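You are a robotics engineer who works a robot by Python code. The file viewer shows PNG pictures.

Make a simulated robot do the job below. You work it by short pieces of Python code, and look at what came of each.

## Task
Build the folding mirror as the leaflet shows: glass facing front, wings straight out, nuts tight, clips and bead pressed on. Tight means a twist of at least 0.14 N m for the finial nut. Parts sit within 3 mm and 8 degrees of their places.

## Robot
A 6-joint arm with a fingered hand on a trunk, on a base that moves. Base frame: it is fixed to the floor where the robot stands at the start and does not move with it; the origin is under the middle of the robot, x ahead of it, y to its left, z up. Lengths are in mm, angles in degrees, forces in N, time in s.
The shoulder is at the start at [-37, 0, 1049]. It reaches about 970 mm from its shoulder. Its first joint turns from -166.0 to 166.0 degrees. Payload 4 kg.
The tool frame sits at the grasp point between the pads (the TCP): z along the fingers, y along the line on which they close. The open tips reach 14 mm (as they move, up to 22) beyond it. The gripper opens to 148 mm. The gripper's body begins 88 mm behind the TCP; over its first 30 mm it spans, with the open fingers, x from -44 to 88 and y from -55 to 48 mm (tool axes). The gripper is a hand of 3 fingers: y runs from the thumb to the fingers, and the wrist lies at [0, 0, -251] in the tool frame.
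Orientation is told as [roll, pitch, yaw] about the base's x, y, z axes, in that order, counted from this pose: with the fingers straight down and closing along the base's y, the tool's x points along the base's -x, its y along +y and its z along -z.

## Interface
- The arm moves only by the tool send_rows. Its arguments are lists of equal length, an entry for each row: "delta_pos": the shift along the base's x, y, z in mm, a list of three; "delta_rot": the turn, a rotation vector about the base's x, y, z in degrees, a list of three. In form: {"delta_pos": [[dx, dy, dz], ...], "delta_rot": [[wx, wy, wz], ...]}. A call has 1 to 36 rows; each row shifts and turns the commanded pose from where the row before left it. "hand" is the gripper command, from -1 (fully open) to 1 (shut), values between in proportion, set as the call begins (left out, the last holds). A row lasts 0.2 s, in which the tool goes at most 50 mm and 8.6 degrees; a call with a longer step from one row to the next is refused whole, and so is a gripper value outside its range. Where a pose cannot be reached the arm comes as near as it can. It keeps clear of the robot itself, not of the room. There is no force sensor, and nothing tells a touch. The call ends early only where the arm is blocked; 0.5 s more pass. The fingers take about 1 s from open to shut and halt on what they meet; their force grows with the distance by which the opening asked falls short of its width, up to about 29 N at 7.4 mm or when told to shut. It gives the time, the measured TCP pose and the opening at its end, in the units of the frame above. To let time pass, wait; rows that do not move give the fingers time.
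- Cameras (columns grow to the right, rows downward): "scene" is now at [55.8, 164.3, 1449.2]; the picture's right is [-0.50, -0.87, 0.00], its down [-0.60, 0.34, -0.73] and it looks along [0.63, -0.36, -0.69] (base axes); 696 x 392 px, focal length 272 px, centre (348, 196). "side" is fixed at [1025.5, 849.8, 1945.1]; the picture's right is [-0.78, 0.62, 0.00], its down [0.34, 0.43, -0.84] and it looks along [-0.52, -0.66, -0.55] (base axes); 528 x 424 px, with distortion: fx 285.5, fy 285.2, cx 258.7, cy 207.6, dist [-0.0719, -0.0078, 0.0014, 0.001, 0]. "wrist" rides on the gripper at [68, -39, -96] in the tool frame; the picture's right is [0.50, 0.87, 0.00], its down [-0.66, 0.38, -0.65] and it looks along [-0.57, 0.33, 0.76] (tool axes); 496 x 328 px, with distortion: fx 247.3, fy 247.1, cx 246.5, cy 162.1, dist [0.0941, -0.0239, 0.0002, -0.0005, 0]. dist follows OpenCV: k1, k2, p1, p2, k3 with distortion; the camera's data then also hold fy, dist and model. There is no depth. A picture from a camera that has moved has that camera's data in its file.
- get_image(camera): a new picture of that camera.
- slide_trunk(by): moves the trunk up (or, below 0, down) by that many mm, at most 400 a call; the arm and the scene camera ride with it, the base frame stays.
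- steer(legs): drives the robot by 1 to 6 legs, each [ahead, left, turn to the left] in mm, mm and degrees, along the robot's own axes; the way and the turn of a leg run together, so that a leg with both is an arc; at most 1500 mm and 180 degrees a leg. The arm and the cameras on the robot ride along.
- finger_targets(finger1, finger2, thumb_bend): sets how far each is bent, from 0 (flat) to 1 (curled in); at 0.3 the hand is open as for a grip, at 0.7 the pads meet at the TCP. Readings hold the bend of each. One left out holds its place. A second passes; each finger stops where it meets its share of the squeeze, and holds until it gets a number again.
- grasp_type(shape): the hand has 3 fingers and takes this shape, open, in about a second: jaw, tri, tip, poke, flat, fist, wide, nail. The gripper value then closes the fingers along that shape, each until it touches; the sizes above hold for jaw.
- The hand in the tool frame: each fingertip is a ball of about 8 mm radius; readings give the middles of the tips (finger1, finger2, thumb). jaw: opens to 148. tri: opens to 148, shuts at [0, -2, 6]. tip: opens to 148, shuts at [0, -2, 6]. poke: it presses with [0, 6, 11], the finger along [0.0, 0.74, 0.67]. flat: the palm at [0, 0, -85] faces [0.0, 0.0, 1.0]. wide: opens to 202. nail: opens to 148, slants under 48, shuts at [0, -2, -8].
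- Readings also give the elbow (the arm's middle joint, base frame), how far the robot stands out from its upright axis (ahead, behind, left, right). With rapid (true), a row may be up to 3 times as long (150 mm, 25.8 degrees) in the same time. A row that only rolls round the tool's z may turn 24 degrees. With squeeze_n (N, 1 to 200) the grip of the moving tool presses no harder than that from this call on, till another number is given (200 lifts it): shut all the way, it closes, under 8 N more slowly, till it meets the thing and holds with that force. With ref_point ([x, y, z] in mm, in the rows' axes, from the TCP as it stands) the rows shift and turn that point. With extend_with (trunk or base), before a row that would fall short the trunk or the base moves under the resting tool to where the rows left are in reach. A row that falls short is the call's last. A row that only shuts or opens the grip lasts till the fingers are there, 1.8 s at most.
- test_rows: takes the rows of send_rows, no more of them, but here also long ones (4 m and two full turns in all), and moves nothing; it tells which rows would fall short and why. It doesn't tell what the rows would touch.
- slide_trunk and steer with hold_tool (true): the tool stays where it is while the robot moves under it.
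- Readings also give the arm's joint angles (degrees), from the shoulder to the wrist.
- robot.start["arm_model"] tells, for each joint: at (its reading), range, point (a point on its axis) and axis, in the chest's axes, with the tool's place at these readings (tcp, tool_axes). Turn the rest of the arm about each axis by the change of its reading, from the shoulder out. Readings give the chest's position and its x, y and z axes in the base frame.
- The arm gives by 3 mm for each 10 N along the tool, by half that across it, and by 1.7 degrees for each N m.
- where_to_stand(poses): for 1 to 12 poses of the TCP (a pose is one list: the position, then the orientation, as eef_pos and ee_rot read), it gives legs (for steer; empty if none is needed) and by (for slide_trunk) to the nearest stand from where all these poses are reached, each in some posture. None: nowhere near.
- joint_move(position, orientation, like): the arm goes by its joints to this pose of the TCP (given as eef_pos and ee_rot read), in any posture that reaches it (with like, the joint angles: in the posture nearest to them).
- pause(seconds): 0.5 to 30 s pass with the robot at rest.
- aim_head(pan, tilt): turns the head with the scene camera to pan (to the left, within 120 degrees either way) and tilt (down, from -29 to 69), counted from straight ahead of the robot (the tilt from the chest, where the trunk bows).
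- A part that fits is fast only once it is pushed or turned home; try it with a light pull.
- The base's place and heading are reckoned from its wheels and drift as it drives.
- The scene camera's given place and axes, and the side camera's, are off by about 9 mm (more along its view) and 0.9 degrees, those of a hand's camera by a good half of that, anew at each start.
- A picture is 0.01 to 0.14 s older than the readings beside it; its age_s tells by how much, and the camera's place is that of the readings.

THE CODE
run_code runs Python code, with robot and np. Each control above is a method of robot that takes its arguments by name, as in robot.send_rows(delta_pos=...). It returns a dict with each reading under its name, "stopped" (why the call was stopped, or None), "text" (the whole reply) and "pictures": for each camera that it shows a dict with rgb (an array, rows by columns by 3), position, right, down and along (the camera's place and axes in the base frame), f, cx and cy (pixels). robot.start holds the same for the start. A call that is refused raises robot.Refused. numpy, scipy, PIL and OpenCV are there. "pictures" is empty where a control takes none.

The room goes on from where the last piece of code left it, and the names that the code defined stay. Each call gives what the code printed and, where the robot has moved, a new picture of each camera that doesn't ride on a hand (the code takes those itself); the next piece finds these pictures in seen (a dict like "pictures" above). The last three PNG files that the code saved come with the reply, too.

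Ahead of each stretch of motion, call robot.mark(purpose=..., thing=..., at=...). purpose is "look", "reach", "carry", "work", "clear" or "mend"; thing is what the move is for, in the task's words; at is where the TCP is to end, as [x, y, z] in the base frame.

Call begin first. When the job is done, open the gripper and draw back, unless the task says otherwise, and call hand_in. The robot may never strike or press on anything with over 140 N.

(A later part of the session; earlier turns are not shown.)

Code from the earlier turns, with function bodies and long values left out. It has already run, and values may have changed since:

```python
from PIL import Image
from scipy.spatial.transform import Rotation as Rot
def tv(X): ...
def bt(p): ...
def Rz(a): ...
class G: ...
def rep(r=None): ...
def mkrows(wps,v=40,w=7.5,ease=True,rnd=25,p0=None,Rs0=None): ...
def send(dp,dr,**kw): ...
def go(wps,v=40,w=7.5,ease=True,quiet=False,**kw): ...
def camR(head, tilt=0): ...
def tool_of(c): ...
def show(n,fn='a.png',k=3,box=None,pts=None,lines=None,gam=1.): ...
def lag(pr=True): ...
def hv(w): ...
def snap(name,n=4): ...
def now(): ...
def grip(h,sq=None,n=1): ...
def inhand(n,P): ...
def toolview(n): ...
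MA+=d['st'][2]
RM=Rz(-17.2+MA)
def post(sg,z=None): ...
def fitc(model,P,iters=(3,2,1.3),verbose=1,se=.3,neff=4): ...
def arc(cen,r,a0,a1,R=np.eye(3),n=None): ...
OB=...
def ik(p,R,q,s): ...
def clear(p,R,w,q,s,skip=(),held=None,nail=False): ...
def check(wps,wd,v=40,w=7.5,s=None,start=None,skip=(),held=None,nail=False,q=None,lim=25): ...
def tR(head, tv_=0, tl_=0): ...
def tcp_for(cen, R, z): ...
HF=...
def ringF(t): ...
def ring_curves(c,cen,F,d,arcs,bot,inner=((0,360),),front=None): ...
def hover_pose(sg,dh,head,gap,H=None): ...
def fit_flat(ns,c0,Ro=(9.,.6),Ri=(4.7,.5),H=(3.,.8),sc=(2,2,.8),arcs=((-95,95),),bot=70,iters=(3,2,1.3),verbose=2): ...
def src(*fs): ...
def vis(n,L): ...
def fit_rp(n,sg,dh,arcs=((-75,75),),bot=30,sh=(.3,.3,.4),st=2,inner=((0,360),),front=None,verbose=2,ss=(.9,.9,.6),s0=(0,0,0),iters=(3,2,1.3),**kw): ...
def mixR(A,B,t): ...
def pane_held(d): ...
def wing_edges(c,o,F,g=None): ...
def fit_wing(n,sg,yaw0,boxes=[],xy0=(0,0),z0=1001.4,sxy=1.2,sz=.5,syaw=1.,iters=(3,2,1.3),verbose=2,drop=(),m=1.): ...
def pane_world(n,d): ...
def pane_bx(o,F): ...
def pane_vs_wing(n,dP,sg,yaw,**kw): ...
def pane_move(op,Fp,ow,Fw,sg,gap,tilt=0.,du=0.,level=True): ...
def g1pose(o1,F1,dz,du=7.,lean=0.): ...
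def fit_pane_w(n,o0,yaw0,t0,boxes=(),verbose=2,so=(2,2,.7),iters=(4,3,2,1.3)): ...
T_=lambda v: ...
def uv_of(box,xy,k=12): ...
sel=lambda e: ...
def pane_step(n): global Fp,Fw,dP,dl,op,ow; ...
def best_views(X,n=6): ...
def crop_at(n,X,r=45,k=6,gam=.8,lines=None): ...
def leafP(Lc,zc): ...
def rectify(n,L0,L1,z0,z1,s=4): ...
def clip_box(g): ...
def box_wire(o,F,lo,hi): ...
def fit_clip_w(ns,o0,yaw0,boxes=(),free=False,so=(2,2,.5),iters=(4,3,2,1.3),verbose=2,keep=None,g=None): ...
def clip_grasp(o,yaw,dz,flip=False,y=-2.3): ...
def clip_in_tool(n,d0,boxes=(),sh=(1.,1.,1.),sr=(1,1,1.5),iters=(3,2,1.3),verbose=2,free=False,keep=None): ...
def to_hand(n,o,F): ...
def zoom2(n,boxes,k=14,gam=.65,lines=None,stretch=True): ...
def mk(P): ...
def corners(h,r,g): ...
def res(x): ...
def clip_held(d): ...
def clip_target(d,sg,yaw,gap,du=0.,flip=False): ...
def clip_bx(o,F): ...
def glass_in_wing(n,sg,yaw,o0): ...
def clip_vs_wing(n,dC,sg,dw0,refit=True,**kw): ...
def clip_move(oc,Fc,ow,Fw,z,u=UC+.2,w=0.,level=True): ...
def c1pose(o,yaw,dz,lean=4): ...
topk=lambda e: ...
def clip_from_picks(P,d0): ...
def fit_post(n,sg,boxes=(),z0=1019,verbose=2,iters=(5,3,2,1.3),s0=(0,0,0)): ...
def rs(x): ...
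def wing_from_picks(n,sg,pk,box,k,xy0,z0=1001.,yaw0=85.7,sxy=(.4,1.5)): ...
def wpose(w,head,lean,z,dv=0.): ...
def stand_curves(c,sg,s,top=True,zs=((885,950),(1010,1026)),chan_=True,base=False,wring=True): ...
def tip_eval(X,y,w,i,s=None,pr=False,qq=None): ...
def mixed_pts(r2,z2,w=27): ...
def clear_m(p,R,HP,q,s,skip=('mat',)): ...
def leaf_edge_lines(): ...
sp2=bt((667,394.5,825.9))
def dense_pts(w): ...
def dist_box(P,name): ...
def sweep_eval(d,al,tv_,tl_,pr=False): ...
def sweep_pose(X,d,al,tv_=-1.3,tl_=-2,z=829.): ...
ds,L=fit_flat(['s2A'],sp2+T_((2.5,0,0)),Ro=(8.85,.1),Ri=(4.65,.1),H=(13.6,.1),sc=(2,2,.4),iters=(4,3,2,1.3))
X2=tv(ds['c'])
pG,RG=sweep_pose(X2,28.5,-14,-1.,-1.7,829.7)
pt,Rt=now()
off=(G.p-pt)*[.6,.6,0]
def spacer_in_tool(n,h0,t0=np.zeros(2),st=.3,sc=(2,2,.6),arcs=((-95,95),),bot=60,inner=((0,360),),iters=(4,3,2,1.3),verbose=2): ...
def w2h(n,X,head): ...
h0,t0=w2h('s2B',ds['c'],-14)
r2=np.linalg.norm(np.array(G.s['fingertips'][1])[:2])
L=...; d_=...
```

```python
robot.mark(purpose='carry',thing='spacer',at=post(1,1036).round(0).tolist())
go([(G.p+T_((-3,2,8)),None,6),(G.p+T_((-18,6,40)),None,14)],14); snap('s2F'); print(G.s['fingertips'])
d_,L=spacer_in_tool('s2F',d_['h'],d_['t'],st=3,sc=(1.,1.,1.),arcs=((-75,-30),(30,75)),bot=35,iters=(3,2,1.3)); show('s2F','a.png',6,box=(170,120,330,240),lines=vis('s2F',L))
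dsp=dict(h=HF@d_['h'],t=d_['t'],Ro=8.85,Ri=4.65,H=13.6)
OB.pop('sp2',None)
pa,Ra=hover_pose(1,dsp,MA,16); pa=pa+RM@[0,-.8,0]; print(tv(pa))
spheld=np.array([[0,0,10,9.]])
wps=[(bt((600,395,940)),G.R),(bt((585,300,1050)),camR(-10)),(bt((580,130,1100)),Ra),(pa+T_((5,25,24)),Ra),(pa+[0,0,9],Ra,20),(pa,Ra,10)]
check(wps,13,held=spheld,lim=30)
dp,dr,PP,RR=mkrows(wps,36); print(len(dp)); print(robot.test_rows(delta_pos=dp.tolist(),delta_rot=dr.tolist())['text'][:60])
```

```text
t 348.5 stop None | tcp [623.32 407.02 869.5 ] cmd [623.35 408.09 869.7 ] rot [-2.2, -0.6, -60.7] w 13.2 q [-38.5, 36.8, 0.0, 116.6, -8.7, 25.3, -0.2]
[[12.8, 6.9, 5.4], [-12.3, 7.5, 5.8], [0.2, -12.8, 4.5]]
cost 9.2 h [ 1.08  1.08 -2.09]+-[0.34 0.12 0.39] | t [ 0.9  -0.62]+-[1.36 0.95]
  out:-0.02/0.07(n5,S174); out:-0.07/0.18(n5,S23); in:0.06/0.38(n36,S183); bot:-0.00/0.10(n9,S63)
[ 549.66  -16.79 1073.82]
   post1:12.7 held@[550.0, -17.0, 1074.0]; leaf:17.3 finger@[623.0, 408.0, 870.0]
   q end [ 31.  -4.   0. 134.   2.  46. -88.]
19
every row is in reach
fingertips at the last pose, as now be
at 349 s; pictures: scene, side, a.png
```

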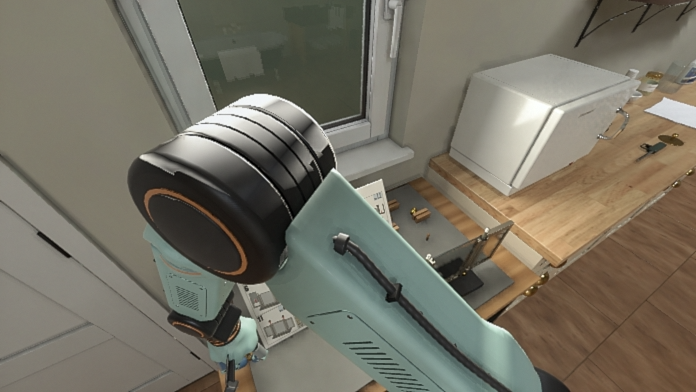

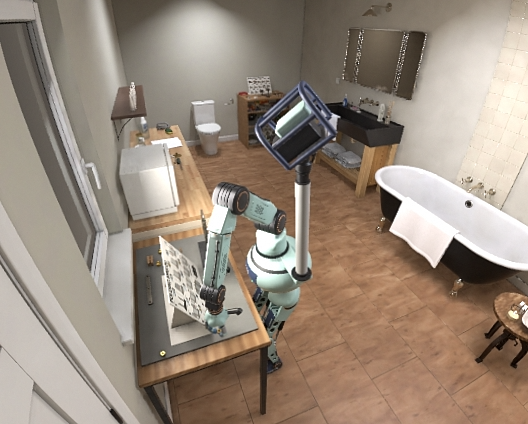

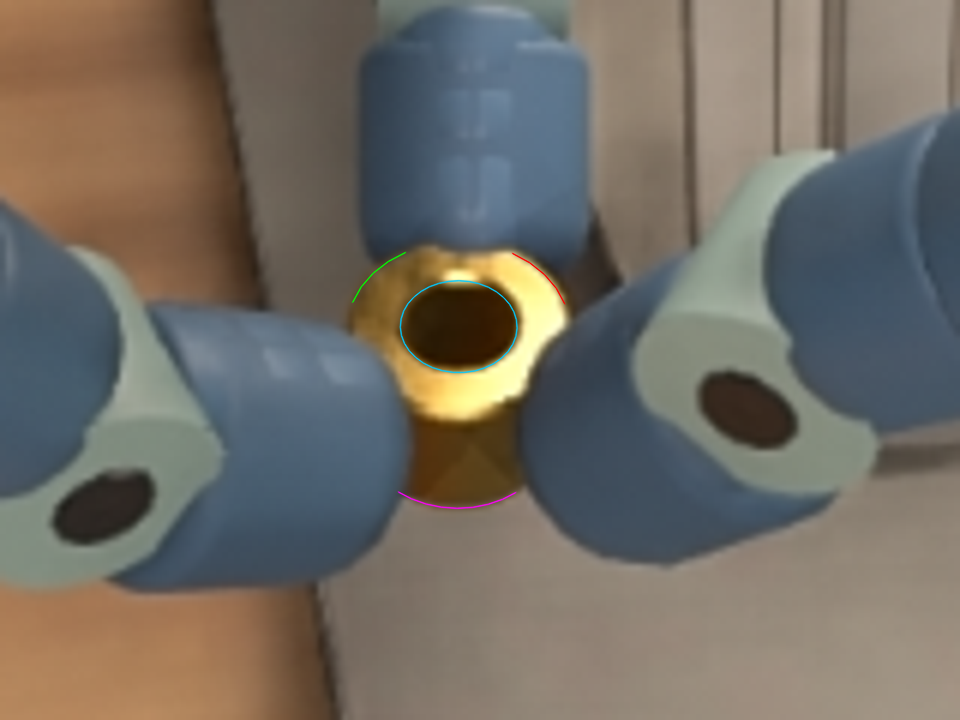

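```python
SA=dict(arcs=((-75,-30),(30,75)),bot=35)
go(wps,36); lag(); snap('s2G')
d_,off,L=fit_rp('s2G',1,dsp,st=1,s0=(0,-.8,-.6),zs=((885,950),(1011,1026)),wring=False,**SA); show('s2G','a.png',6,box=(190,130,310,320),lines=vis('s2G',L))
```

```text
t 352.8 stop None | tcp [ 551.16  -17.29 1074.3 ] cmd [ 549.66  -16.79 1073.82] rot [-1.0, -0.1, -51.3] w 13.3 q [30.9, -4.5, 0.0, 134.4, 1.9, 46.1, -88.0]
true [ 551.22  -16.72 1074.19] lag [1.56 0.08 0.37] rot lag [-0.03 -0.15  0.11]
cost 31.4 h [-0.41  2.02  1.61]+-[0.17 0.13 0.23] | t [ 0.9  -0.32]+-[0.83 0.72] | s [ 0.73 -0.82 -0.46]+-[0.25 0.06 0.5 ]
  out:-0.01/0.04(n5,S200); out:-0.04/0.08(n5,S172); in:0.09/0.49(n36,S210); bot:-0.04/0.11(n9,S122); ptop:0.17/0.63(n17,S67); sil:-0.15/0.15(n14,S26); sil:0.09/0.09(n14,S28); sil:-0.15/0.15(n14,S116); sil:0.13/0.16(n14,S95); chf:0.11/0.11(n4,S194); chb:-0.08/0.08(n4,S169)
OFF [ 1.08  0.69 17.31] axis lean [0.15 0.02]
at 353 s; pictures: scene, side, a.png
```

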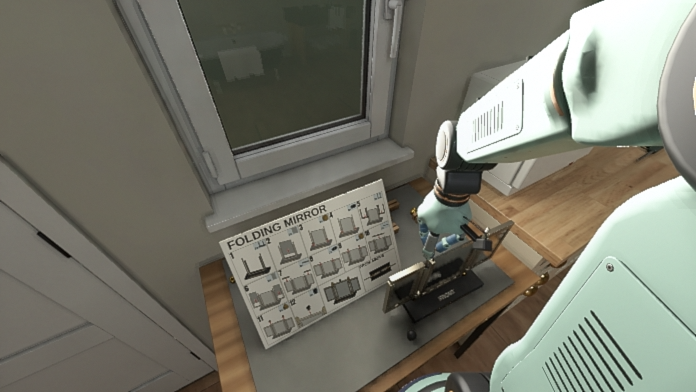

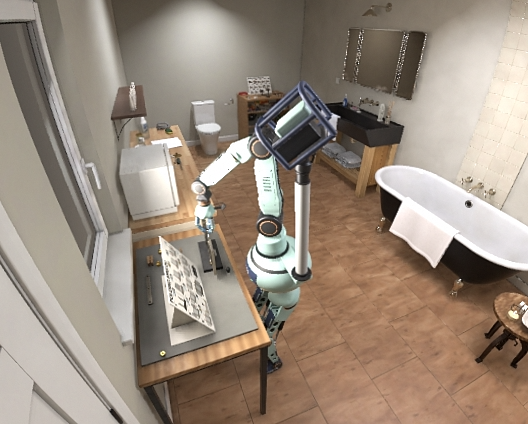

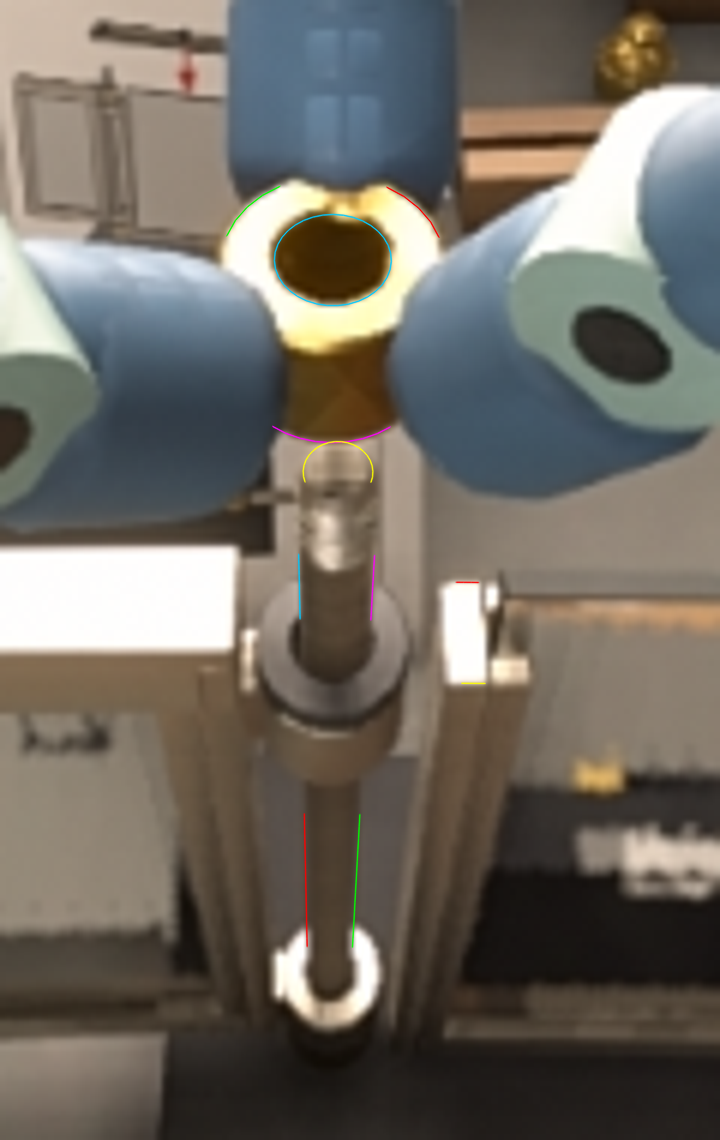

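```python
mv=RM@np.array([-off[0],-off[1],2.5-off[2]]); go([(G.p+mv+[0,0,5],None,6),(G.p+mv,None,5)],6,ease=False); lag(); snap('s2H')
d_,off,L=fit_rp('s2H',1,dsp,st=1,top=False,s0=(.5,-.8,-.5),zs=((885,950),(1011,1024)),wring=False,**SA); show('s2H','a.png',6,box=(190,130,310,320),lines=vis('s2H',L))
```

```text
t 353.9 stop None | tcp [ 549.92  -17.67 1059.6 ] cmd [ 548.54  -17.4  1059.01] rot [-1.0, -0.1, -51.3] w 13.3 q [30.9, -2.8, 0.0, 135.7, 2.0, 43.1, -88.2]
true [ 549.59  -17.08 1060.25] lag [1.05 0.32 1.24] rot lag [-0.01 -0.17  0.16]
cost 26.2 h [-0.44  2.03  1.58]+-[0.18 0.13 0.23] | t [ 0.74 -0.39]+-[0.83 0.75] | s [ 0.37 -0.68 -0.84]+-[0.28 0.06 0.53]
  out:-0.05/0.11(n5,S182); out:0.04/0.05(n5,S194); in:0.14/0.49(n36,S199); bot:-0.04/0.08(n8,S81); sil:-0.05/0.07(n14,S24); sil:0.31/0.31(n14,S23); sil:-0.08/0.11(n14,S93); sil:-0.10/0.10(n14,S87); chf:-0.12/0.12(n4,S157); chb:0.14/0.14(n4,S148)
OFF [-0.11  0.03  3.78] axis lean [0.06 0.16]
at 354 s; pictures: scene, side, a.png
```

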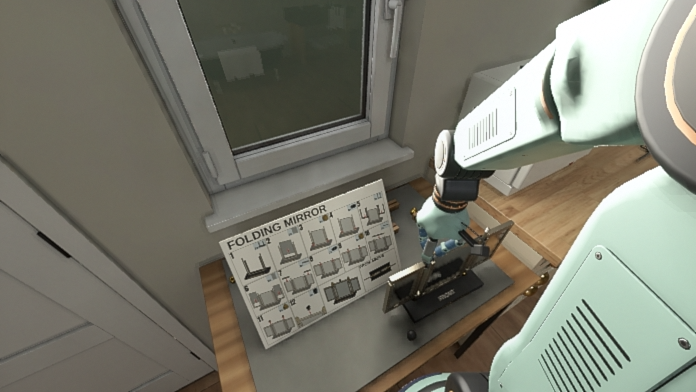

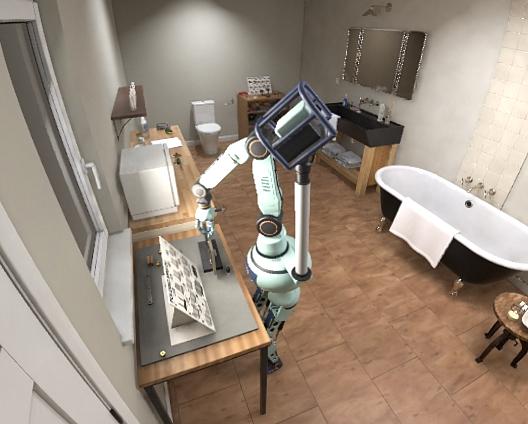

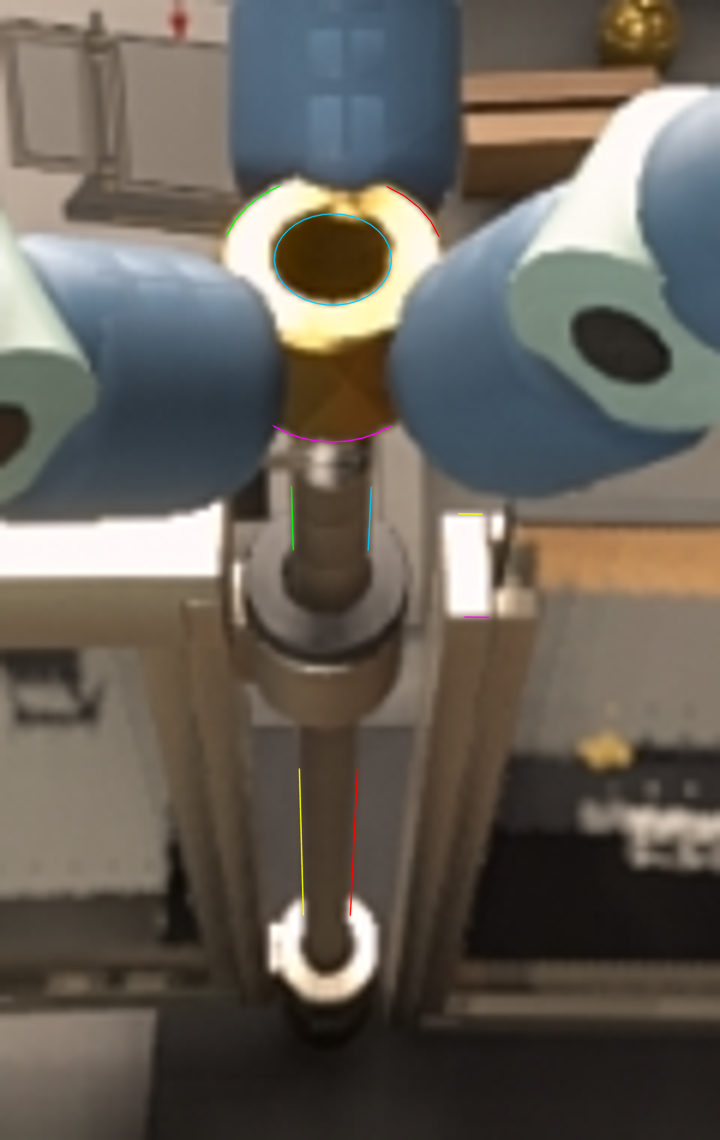

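```python
send([[0,0,-2],[0,0,-2.5],[0,0,-3],[0,0,-3]],[[0,0,0]]*4); rep(); lag(); snap('s2I')
d_,off,L=fit_rp('s2I',1,dsp,st=2,sh=(.6,.6,.8),top=False,s0=(.5,-.8,-.5),zs=((885,950),),wring=False,**SA); show('s2I','a.png',6,box=(190,130,310,260),lines=vis('s2I',L))
```

```text
t 355.1 stop None | tcp [ 547.43  -17.08 1048.3 ] cmd [ 548.54  -17.4  1048.51] rot [-1.0, -0.1, -51.3] w 13.3 q [31.0, -1.5, 0.0, 136.6, 2.1, 41.0, -88.4]
true [ 548.4   -18.03 1048.59] lag [-0.13 -0.63  0.09] rot lag [-0.02 -0.16  0.15]
cost 19.0 h [-0.36  2.13  1.5 ]+-[0.27 0.18 0.35] | t [ 0.5  -0.38]+-[1.18 0.91] | s [-0.23 -1.13 -0.8 ]+-[0.3  0.1  0.56]
  out:-0.01/0.14(n5,S193); out:-0.03/0.18(n5,S157); in:-0.06/0.37(n36,S186); bot:-0.04/0.09(n7,S11); sil:-0.23/0.23(n14,S24); sil:0.16/0.16(n14,S26); chf:0.02/0.04(n4,S186)
OFF [-0.64 -0.5  -7.85] axis lean [0.08 0.41]
at 355 s; pictures: scene, side, a.png
```

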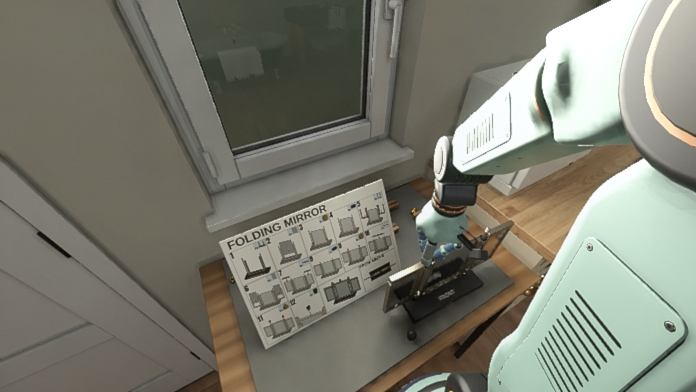

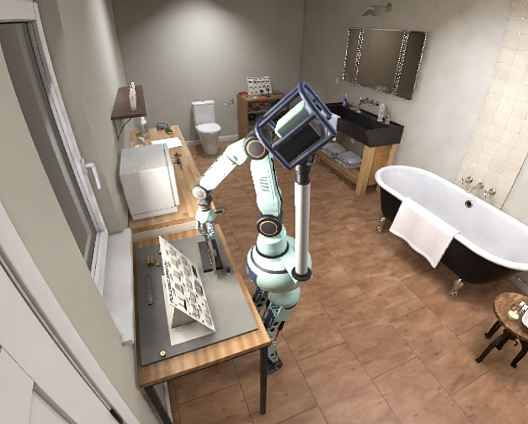

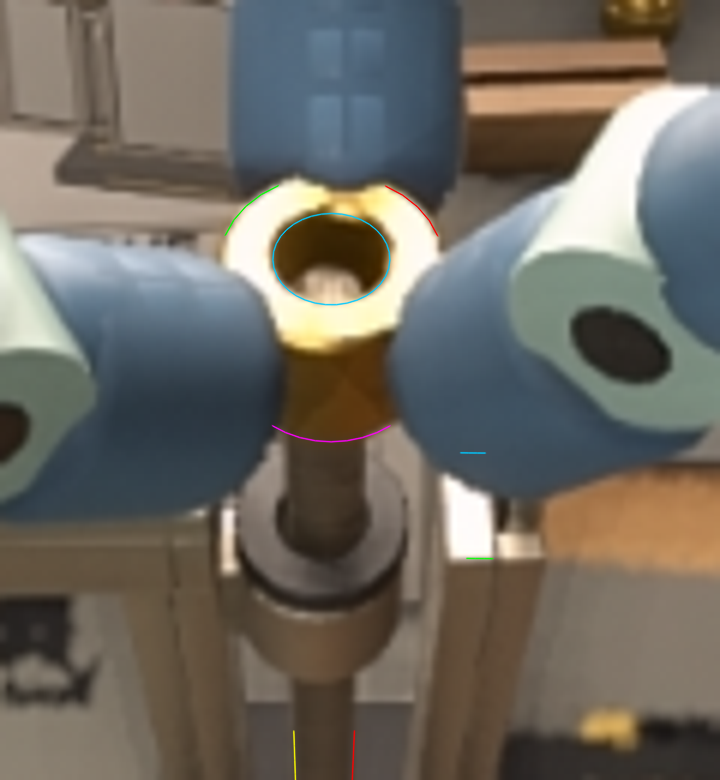

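```python
send([RM@[.6,.4,-4],[0,0,-5],[0,0,-4]],[[0,0,0]]*3); rep()
robot.mark(purpose='clear',thing='spacer',at=(G.p+[0,0,45]).round(0).tolist())
grip(hv(34),n=2); snap('s2J'); show('s2J','a.png',5,box=(170,100,330,320))
sp3=bt((868.6,401,825.9)); d3,L=fit_flat(['s2A','s2B'],sp3+T_((2,0,0)),Ro=(8.85,.05),Ri=(4.65,.1),H=(13.6,.1),sc=(3,3,.4),iters=(3,2,1.3),verbose=1); X3=tv(d3['c'])
for hd in(-120,-105,-90,-75,-60,-45,-30):
  for tilt in[(-2,-2),(-1,-3)]:
    R=tR(hd,*tilt); p=tcp_for(X3,R,828.7); q,e=ik(p,R,np.array([-24,62,0,66,0,48,-hd-30.]),G.s); print(hd,tilt,clear(p,R,34,q,G.s,skip=('mat','sp3'))[:3],q.round(0))
```

```text
t 356.0 stop None | tcp [ 550.42  -16.58 1034.8 ] cmd [ 549.17  -17.04 1035.51] rot [-1.0, 0.0, -51.3] w 13.3 q [30.7, 0.3, 0.0, 137.3, 2.1, 38.5, -88.3]
t 357.2 stop None | tcp [ 550.67  -16.71 1035.  ] cmd [ 549.17  -17.04 1035.51] rot [-1.0, -0.1, -51.3] w 35.6 q [30.7, 0.2, 0.0, 137.3, 2.1, 38.5, -88.3]
[[21.8, 13.5, 6.5], [-22.0, 13.0, 6.8], [0.3, -25.1, 6.0]] [0.61, 0.61, 0.6]
cost 20.4 c [946.93 125.13 825.6 ]+-[1.1  0.56 0.37] | Ro 8.84+-0.05 | Ri 4.68+-0.1 | H 13.53+-0.1 | s2A [0.13 0.21 0.27]+-[0.38 0.35 0.31] | s2B [-0.07 -0.2   0.02]+-[0.38 0.35 0.3 ]
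[867.58 399.55 825.6 ]
-120 (-2, -2) [(17.2, 'leaf', 'forearm'), (19.2, 'leaffoot', 'finger'), (26.9, 'sill', 'body-112')] [-24.  63.   0.  62.  -4.  53.  86.]
-120 (-1, -3) [(16.4, 'leaf', 'forearm'), (19.2, 'leaffoot', 'finger'), (28.4, 'sill', 'body-112')] [-25.  63.   0.  63.  -5.  52.  88.]
-105 (-2, -2) [(17.3, 'leaf', 'forearm'), (24.6, 'leaffoot', 'finger'), (26.9, 'sill', 'body-112')] [-24.  63.   0.  62.  -4.  53.  71.]
-105 (-1, -3) [(16.5, 'leaf', 'forearm'), (24.6, 'leaffoot', 'finger'), (28.4, 'sill', 'body-112')] [-25.  63.   0.  63.  -5.  52.  73.]
-90 (-2, -2) [(17.3, 'leaf', 'forearm'), (26.9, 'sill', 'body-112'), (30.6, 'leaffoot', 'finger')] [-24.  63.   0.  62.  -4.  53.  56.]
-90 (-1, -3) [(16.5, 'leaf', 'forearm'), (28.4, 'sill', 'body-112'), (30.7, 'leaffoot', 'finger')] [-25.  63.   0.  63.  -5.  52.  58.]
-75 (-2, -2) [(17.3, 'leaf', 'forearm'), (26.9, 'sill', 'body-112'), (31.6, 'leaffoot', 'finger')] [-24.  63.   0.  62.  -4.  53.  41.]
-75 (-1, -3) [(16.5, 'leaf', 'forearm'), (28.4, 'sill', 'body-112'), (31.5, 'leaffoot', 'finger')] [-25.  63.   0.  63.  -5.  52.  43.]
-60 (-2, -2) [(17.3, 'leaf', 'forearm'), (25.5, 'leaffoot', 'finger'), (26.9, 'sill', 'body-112')] [-24.  63.   0.  62.  -4.  53.  26.]
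-60 (-1, -3) [(16.5, 'leaf', 'forearm'), (25.4, 'leaffoot', 'finger'), (28.4, 'sill', 'body-112')] [-25.  63.   0.  63.  -5.  52.  28.]
-45 (-2, -2) [(17.3, 'leaf', 'forearm'), (20.0, 'leaffoot', 'finger'), (26.9, 'sill', 'body-112')] [-24.  63.   0.  62.  -4.  53.  11.]
-45 (-1, -3) [(16.5, 'leaf', 'forearm'), (19.9, 'leaffoot', 'finger'), (28.4, 'sill', 'body-112')] [-25.  63.   0.  63.  -5.  52.  13.]
-30 (-2, -2) [(16.3, 'leaffoot', 'finger'), (17.3, 'leaf', 'forearm'), (26.9, 'sill', 'body-112')] [-24.  63.   0.  62.  -4.  53.  -4.]
-30 (-1, -3) [(16.2, 'leaffoot', 'finger'), (16.5, 'leaf', 'forearm'), (28.4, 'sill', 'body-112')] [-25.  63.   0.  63.  -5.  52.  -2.]
at 357 s; pictures: scene, side, a.png
```

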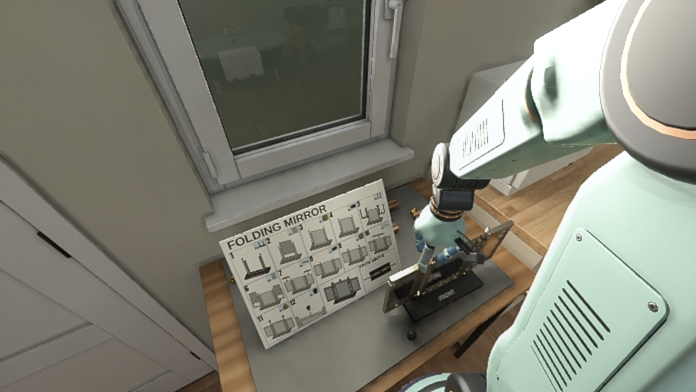

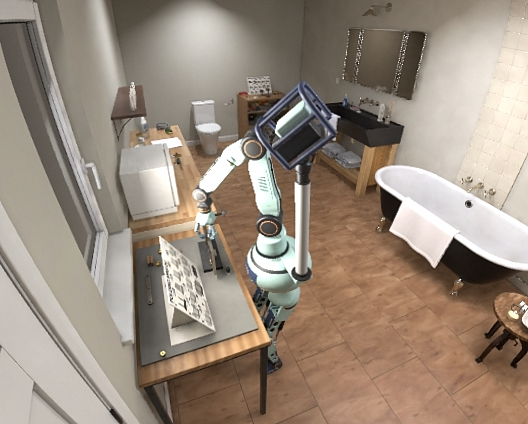

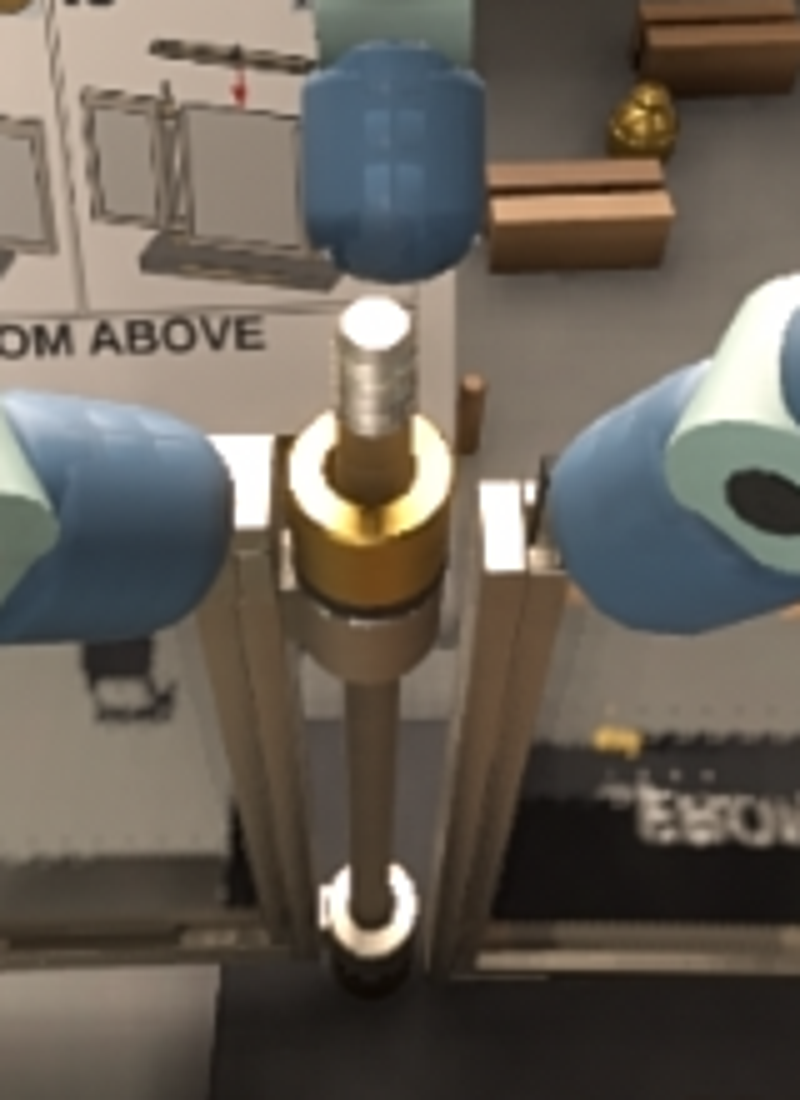

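```python
for cam in ('scene','side'):
    r=robot.get_image(camera=cam); im=r['pictures'][cam]['rgb']; Image.fromarray(im).resize((im.shape[1]*2,im.shape[0]*2),Image.BICUBIC).save(cam+'.png')
rep(); print(list(G.pics.keys()))
```

```text
t 357.2 stop None | tcp [ 550.67  -16.71 1035.  ] cmd [ 549.17  -17.04 1035.51] rot [-1.0, -0.1, -51.3] w 35.6 q [30.7, 0.2, 0.0, 137.3, 2.1, 38.5, -88.3]
['leaf1', 'leaf2', 'leaf3', 'baseA', 'sceneA', 'baseB', 'rearA', 'gcA', 'gcB', 'gcC', 'gcD', 'gcE', 'gcF', 'gcG', 'gcH', 'gcI', 'gcJ', 'gcK', 'spA', 'spB', 'spC', 'spD', 'spE', 'spF', 'spG', 'spH', 'spI', 'spJ', 's4A', 's4B', 's4C', 's4D', 's4E', 's4F', 's4G', 's4H', 's4I', 's4J', 's4K', 's4L', 's4M', 's4N', 's4O', 'w1A', 'w1B', 'w1C', 'w1D', 'w1E', 'w1F', 'w1G', 'w1H', 'w1I', 'w1J', 'w1K', 'w1L', 'w1M', 'w1N', 'w1O', 'w1P', 'w3A', 'w3B', 'w3C', 'w3D', 'w3E', 'w3F', 'w3G', 'w3H', 'w3I', 'w3J', 'wrA', 'wrB', 'wrC', 'wrD', 'wrE', 'wrF', 'wrG', 'wrH', 'wrI', 'wrJ', 'wrK', 'wrL', 'wrM', 'wrN', 'wrO', 'wrP', 'wrQ', 'wrR', 'wrS', 'wrT', 'wrU', 'wrV', 'wrW', 'wrX', 'wlA', 'wlB', 'wlC', 'wlD', 'wlE', 'wlF', 'wlG', 'wlH', 'wlI', 'wlJ', 'wlK', 'wlL', 'wlM', 'wlN', 'g2A', 'g2B', 'g2C', 'g2D', 'g2E', 'g2F', 'g2G', 'g2H', 'g2I', 'g2J', 'g2K', 'g1A', 'g1B', 'g1C', 'g1D', 'g1E', 'g1F', 'g1G', 'g1H', 'g1I', 'c2A', 'c2B', 'c2C', 'c2D', 'c2E', 'c2F', 'c2G', 'c2H', 'c2I', 'c2J', 'c2K', 'c1A', 'c1B', 'c1C', 'c1D', 'c1E', 'c1F', 'c1G', 'c1H', 'c1I', 'c1J', 'w2A', 'w2B', 'w2C', 'w2D', 'w2E', 'w2F', 'w2G', 'w2H', 'stD', 'w4A', 'w4B', 'w4C', 'w4D', 'w4E', 'w4F', 'w4G', 'w4H', 'w4I', 'w4J', 'w4K', 'w4L', 'w4M', 'w4N', 'w4O', 'w4P', 's2A', 's2B', 's2C', 's2D', 's2E', 's2F', 's2G', 's2H', 's2I', 's2J']
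at 357 s; pictures: scene.png, side.png
```

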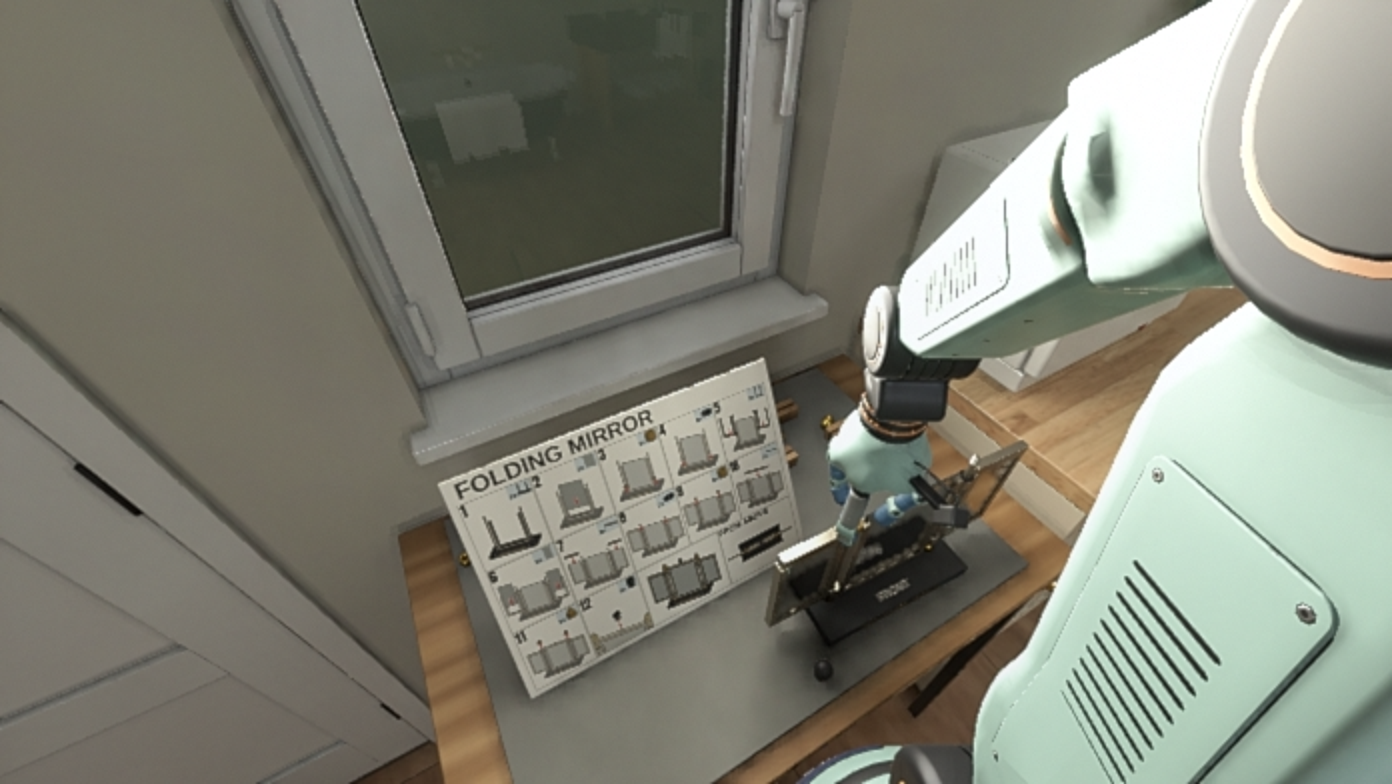

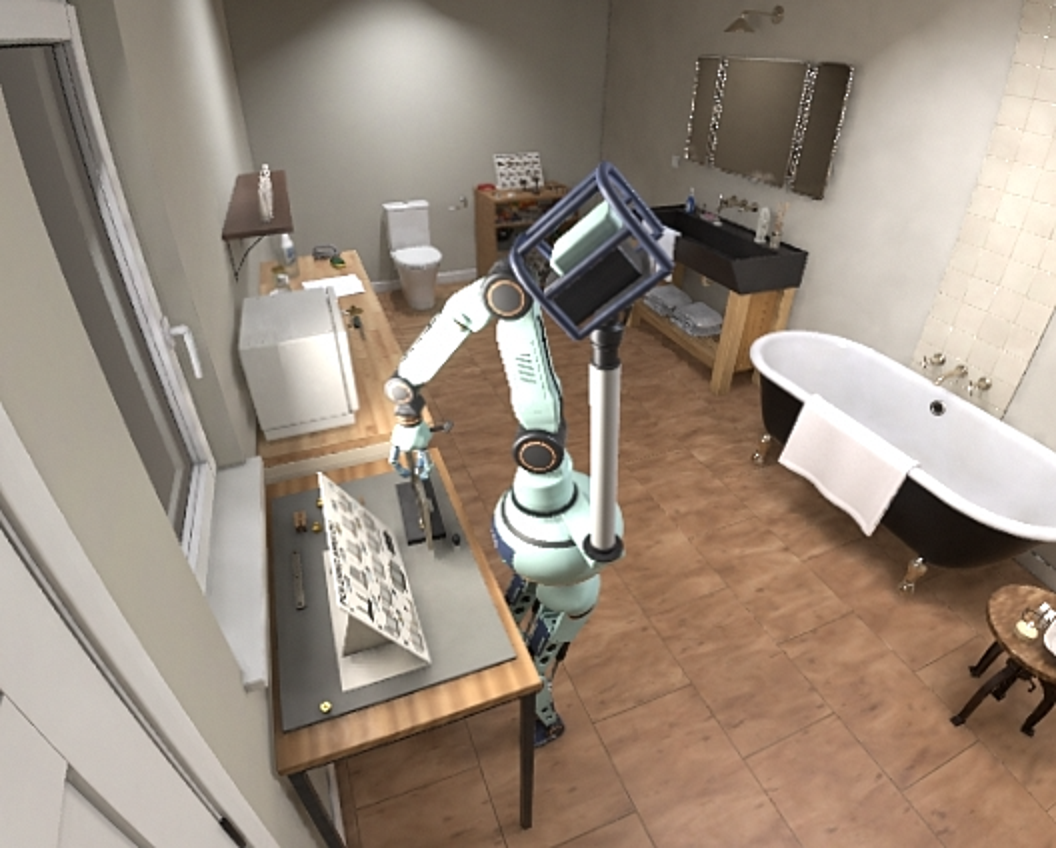

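```python
print(X3)
for hd in (-60,-75,-90,-105):
    R3=tR(hd,-2,-2); pg=tcp_for(X3,R3,828.7)
    print(hd,tv(pg))
    W=[(G.p+[0,0,45],None),(bt((640,110,1135)),mixR(G.R,R3,.3)),(bt((790,330,1140)),mixR(G.R,R3,.8)),(bt((862,395,1115)),R3),(bt((884,402,1045)),R3),(bt((882,402,960)),R3),(pg+[0,0,50],R3),(pg+[0,0,22],R3),(pg,R3)]
    check(W,34,skip=('sp3','mat'),lim=30)
```

```text
[867.58 399.55 825.6 ]
-60 [867.79 399.76 828.7 ]
   wL:4.9 finger@[549.0, -17.0, 1036.0]; mirror:5.2 finger@[549.0, -17.0, 1036.0]; post1:9.1 finger@[549.0, -17.0, 1036.0]; leaf:17.3 forearm@[868.0, 400.0, 829.0]; sill:20.4 body-100@[869.0, 400.0, 888.0]; leaffoot:25.5 finger@[868.0, 400.0, 829.0]
   q end [-24.  63.   0.  62.  -4.  53.  26.]
-75 [867.79 399.76 828.7 ]
   wL:4.9 finger@[549.0, -17.0, 1036.0]; mirror:5.2 finger@[549.0, -17.0, 1036.0]; post1:9.1 finger@[549.0, -17.0, 1036.0]; leaf:17.3 forearm@[868.0, 400.0, 829.0]; sill:20.4 body-100@[869.0, 400.0, 888.0]
   q end [-24.  63.   0.  62.  -4.  53.  41.]
-90 [867.79 399.76 828.7 ]
   wL:4.9 finger@[549.0, -17.0, 1036.0]; mirror:5.2 finger@[549.0, -17.0, 1036.0]; post1:9.1 finger@[549.0, -17.0, 1036.0]; sill:12.4 finger@[880.0, 402.0, 946.0]; leaf:17.3 forearm@[868.0, 400.0, 829.0]
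   q end [-24.  63.   0.  62.  -4.  53.  56.]
-105 [867.79 399.76 828.7 ]
   sill:2.9 finger@[880.0, 402.0, 947.0]; wL:4.9 finger@[549.0, -17.0, 1036.0]; mirror:5.2 finger@[549.0, -17.0, 1036.0]; post1:9.1 finger@[549.0, -17.0, 1036.0]; leaf:17.3 forearm@[868.0, 400.0, 829.0]; leaffoot:24.6 finger@[868.0, 400.0, 829.0]; wallL:29.4 finger@[884.0, 402.0, 1047.0]
   q end [-24.  63.   0.  62.  -4.  53.  71.]
at 357 s; pictures: none, as the robot has not moved
```

```python
R3=tR(-70,-2,-2); pg=tcp_for(X3,R3,828.7)
W=[(G.p+[0,0,45],None,22),(bt((640,110,1135)),mixR(G.R,R3,.3)),(bt((790,330,1140)),mixR(G.R,R3,.8)),(bt((862,395,1115)),R3),(bt((884,402,1045)),R3,32),(bt((882,402,960)),R3,32),(pg+[0,0,55],R3,25),(pg+[0,0,24],R3,18)]
check(W,34,skip=('sp3','mat'),lim=30)
robot.mark(purpose='reach',thing='spacer',at=pg.tolist())
go(W,v=45)
snap('s3A'); lag()
show('s3A','a.png',k=2,lines=[arc(bt((867.6,399.6,825.9)),8.85,0,360,np.eye(3))])
```

```text
wL:4.9 finger@[549.0, -17.0, 1036.0]; mirror:5.2 finger@[549.0, -17.0, 1036.0]; post1:9.1 finger@[549.0, -17.0, 1036.0]; sill:21.4 body-100@[869.0, 400.0, 890.0]
   q end [-24.  61.   0.  63.  -4.  55.  36.]
t 362.7 stop None | tcp [870.96 399.   852.8 ] cmd [867.79 399.76 852.7 ] rot [-1.5, -2.4, -117.0] w 35.6 q [-24.3, 61.0, 0.0, 62.6, -3.7, 54.9, 36.1]
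true [870.99 398.68 853.12] lag [ 3.2  -1.08  0.42] rot lag [-0.11 -0.1  -0.1 ]
at 363 s; pictures: scene, side, a.png
```

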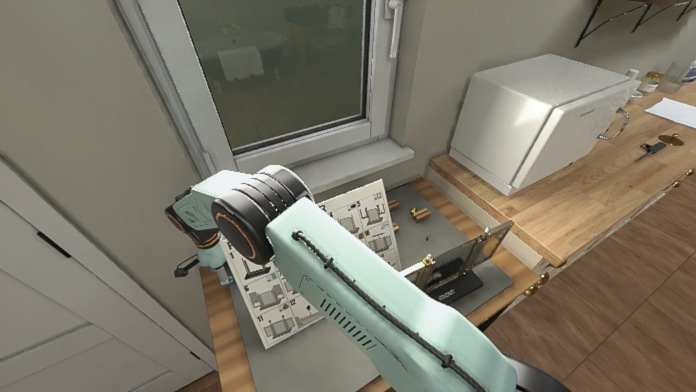

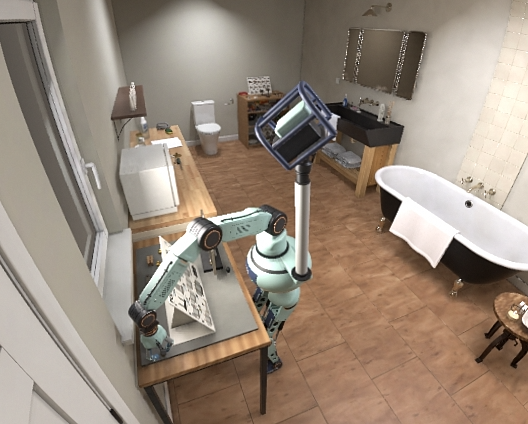

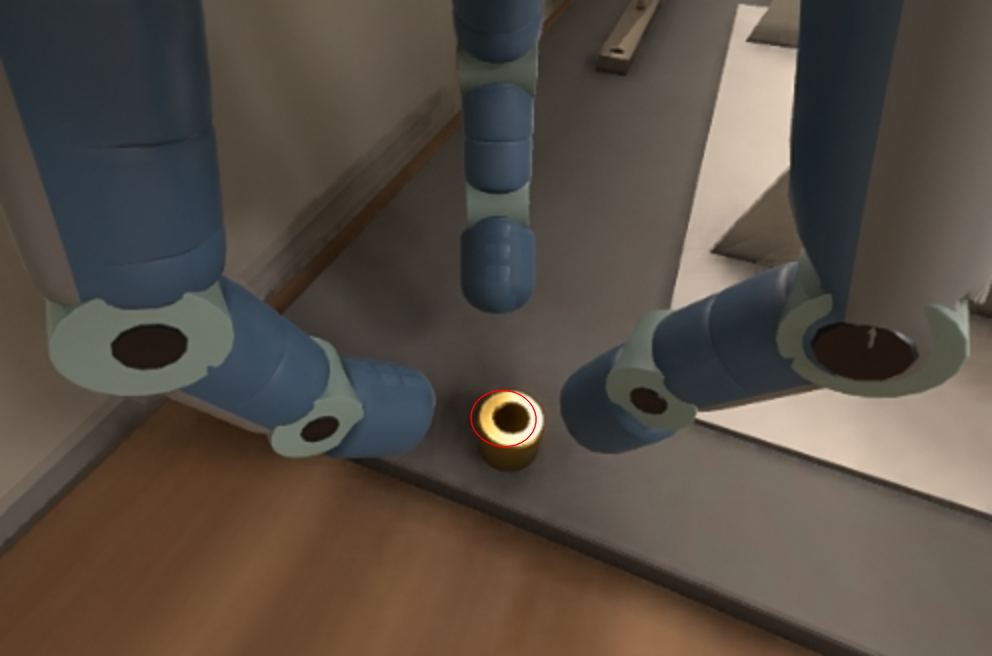

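```python
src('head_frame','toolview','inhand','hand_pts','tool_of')
d3,cv=fit_flat(['s3A'],bt((865.6,398.8,825.9)),Ro=(8.85,.1),Ri=(4.65,.3),H=(13.6,.3),sc=(2,2,.4),bot=60,iters=(4,3,2,1.3))
show('s3A','a.png',k=8,box=(205,170,305,250),lines=cv)
```

```text
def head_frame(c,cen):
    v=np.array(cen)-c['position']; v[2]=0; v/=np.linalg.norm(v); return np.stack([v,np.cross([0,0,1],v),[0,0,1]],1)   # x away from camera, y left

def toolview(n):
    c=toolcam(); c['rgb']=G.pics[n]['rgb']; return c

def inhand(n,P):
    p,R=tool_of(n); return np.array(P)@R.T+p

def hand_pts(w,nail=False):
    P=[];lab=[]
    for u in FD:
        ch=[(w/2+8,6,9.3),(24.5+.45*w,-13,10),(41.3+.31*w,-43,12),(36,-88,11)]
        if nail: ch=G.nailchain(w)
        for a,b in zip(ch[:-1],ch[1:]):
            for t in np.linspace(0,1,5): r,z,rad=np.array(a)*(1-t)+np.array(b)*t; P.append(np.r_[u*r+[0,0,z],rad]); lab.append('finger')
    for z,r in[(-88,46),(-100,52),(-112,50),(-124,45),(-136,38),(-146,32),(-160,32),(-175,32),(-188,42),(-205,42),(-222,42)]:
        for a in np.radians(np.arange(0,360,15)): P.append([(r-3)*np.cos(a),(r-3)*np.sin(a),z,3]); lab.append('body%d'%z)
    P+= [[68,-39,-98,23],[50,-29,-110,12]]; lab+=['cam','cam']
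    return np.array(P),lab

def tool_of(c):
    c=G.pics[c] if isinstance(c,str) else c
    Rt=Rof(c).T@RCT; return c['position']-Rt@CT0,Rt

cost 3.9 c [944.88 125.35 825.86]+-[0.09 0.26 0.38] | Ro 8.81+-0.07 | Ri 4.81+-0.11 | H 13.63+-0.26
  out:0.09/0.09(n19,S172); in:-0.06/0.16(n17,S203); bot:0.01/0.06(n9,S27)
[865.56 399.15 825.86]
at 363 s; pictures: a.png
```

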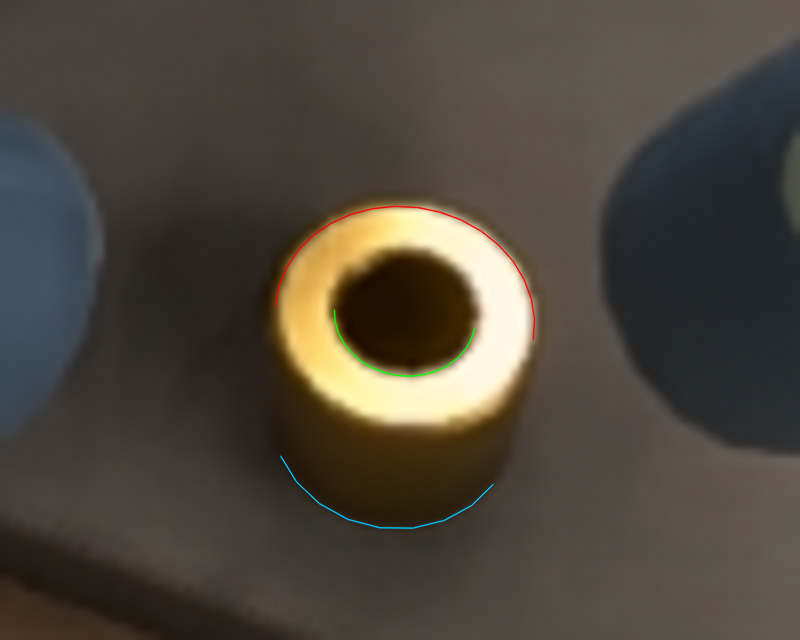

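```python
X3=tv(d3['c']); pg=tcp_for(X3,R3,828.7); pt,_=now(); dd=pg-pt
print(tv(dd))
go([(G.p+dd*[1,1,.45],None),(G.p+dd,None)],v=10)
snap('s3B'); lag()
d3b,cv=fit_flat(['s3B'],bt(X3),Ro=(8.85,.1),Ri=(4.65,.3),H=(13.6,.3),sc=(1,1,.4),bot=50,arcs=((-60,60),))
pT,RT=tool_of('s3B'); print('in tool',RT.T@(d3b['c']-pT), 'err',tv(tcp_for(tv(d3b['c']),R3,828.7)-pT))
show('s3B','a.png',k=6,box=(180,120,320,230),lines=cv)
```

```text
[ -5.22   0.68 -24.42]
t 364.0 stop None | tcp [863.54 400.67 828.1 ] cmd [862.57 400.44 828.28] rot [-1.5, -2.4, -117.0] w 35.6 q [-24.5, 62.8, 0.0, 63.4, -3.8, 52.2, 36.5]
true [863.65 400.2  828.4 ] lag [ 1.08 -0.24  0.12] rot lag [-0.08 -0.1  -0.07]
cost 8.4 c [943.33 126.53 825.71]+-[0.09 0.31 0.36] | Ro 8.83+-0.08 | Ri 4.77+-0.11 | H 13.69+-0.24
  out:0.06/0.11(n12,S164); in:0.04/0.15(n17,S208); bot:-0.02/0.13(n9,S10)
[863.73 399.82 825.71]
in tool [-0.25  0.22  2.7 ] err [ 0.29 -0.17  0.3 ]
at 364 s; pictures: scene, side, a.png
```

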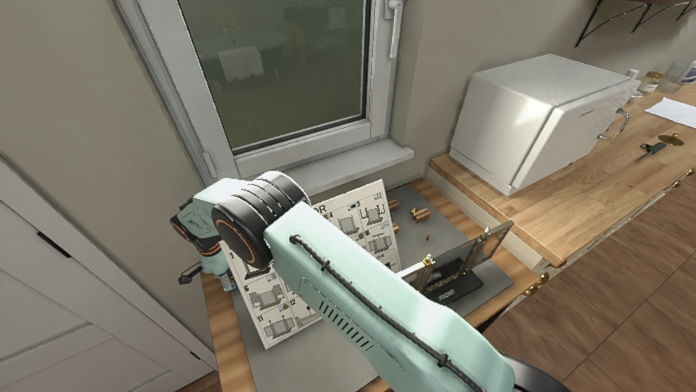

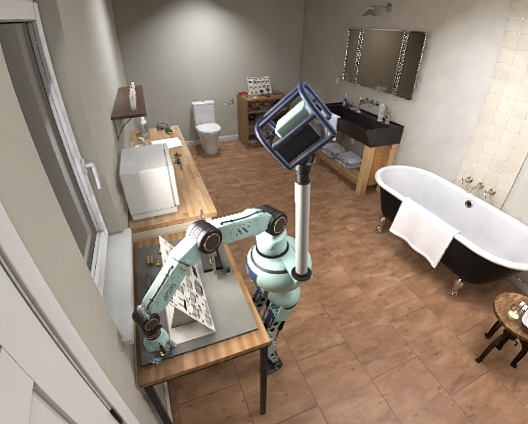

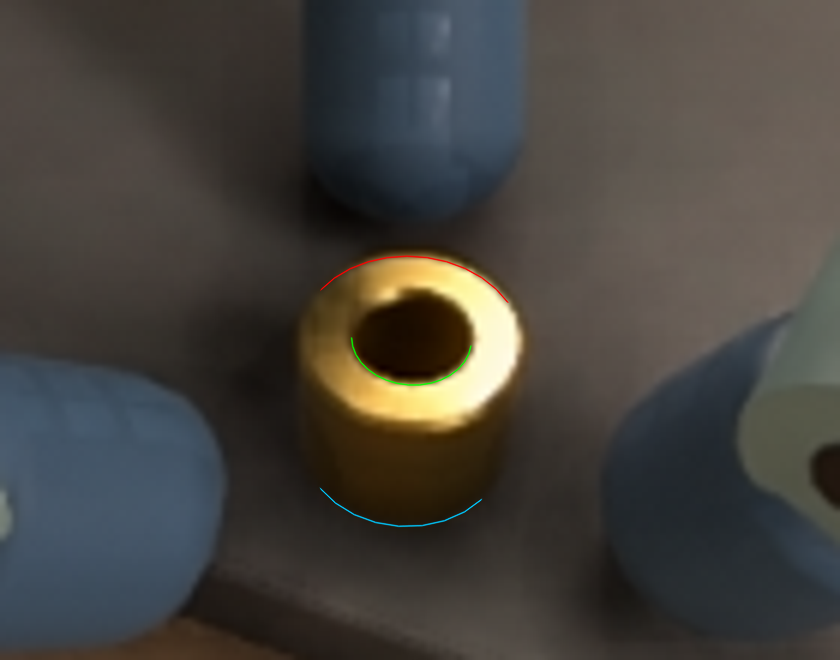

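```python
grip(1,12); grip(1,12)
snap('s3C'); lag()
pT,RT=tool_of('s3C'); h0=HF.T@(RT.T@(d3b['c']-pT))
F0=RT.T@np.eye(3); a=HF.T@F0[:,2]; t0=np.degrees([-a[1],a[0]]); print(h0,t0)
ds3,cv=spacer_in_tool('s3C',h0,t0,st=3,**SA)
show('s3C','a.png',k=6,box=(180,120,320,230),lines=cv)
```

```text
t 365.5 stop None | tcp [863.44 400.64 828.2 ] cmd [862.57 400.44 828.28] rot [-1.5, -2.4, -117.0] w 15.4 q [-24.5, 62.8, 0.0, 63.5, -3.8, 52.2, 36.5]
[[13.0, 7.8, 4.7], [-10.3, 6.2, 4.9], [0.0, -14.5, 5.0]] [0.66, 0.68, 0.66]
t 366.2 stop None | tcp [863.57 400.58 828.3 ] cmd [862.57 400.44 828.28] rot [-1.5, -2.4, -117.0] w 15.0 q [-24.5, 62.8, 0.0, 63.5, -3.8, 52.2, 36.5]
[[13.0, 7.8, 4.7], [-10.3, 6.2, 4.9], [0.0, -14.5, 5.0]] [0.66, 0.68, 0.66]
true [863.62 400.14 828.59] lag [ 1.05 -0.3   0.31] rot lag [-0.08 -0.1  -0.07]
[ 0.28  0.12 -2.89] [2.5  1.29]
cost 16.4 h [-0.53  0.46 -2.04]+-[0.32 0.11 0.37] | t [3.1  0.52]+-[1.31 0.97]
  out:-0.12/0.22(n5,S201); out:-0.19/0.19(n5,S33); in:-0.13/0.37(n36,S171); bot:-0.20/0.20(n9,S10)
at 366 s; pictures: scene, side, a.png
```

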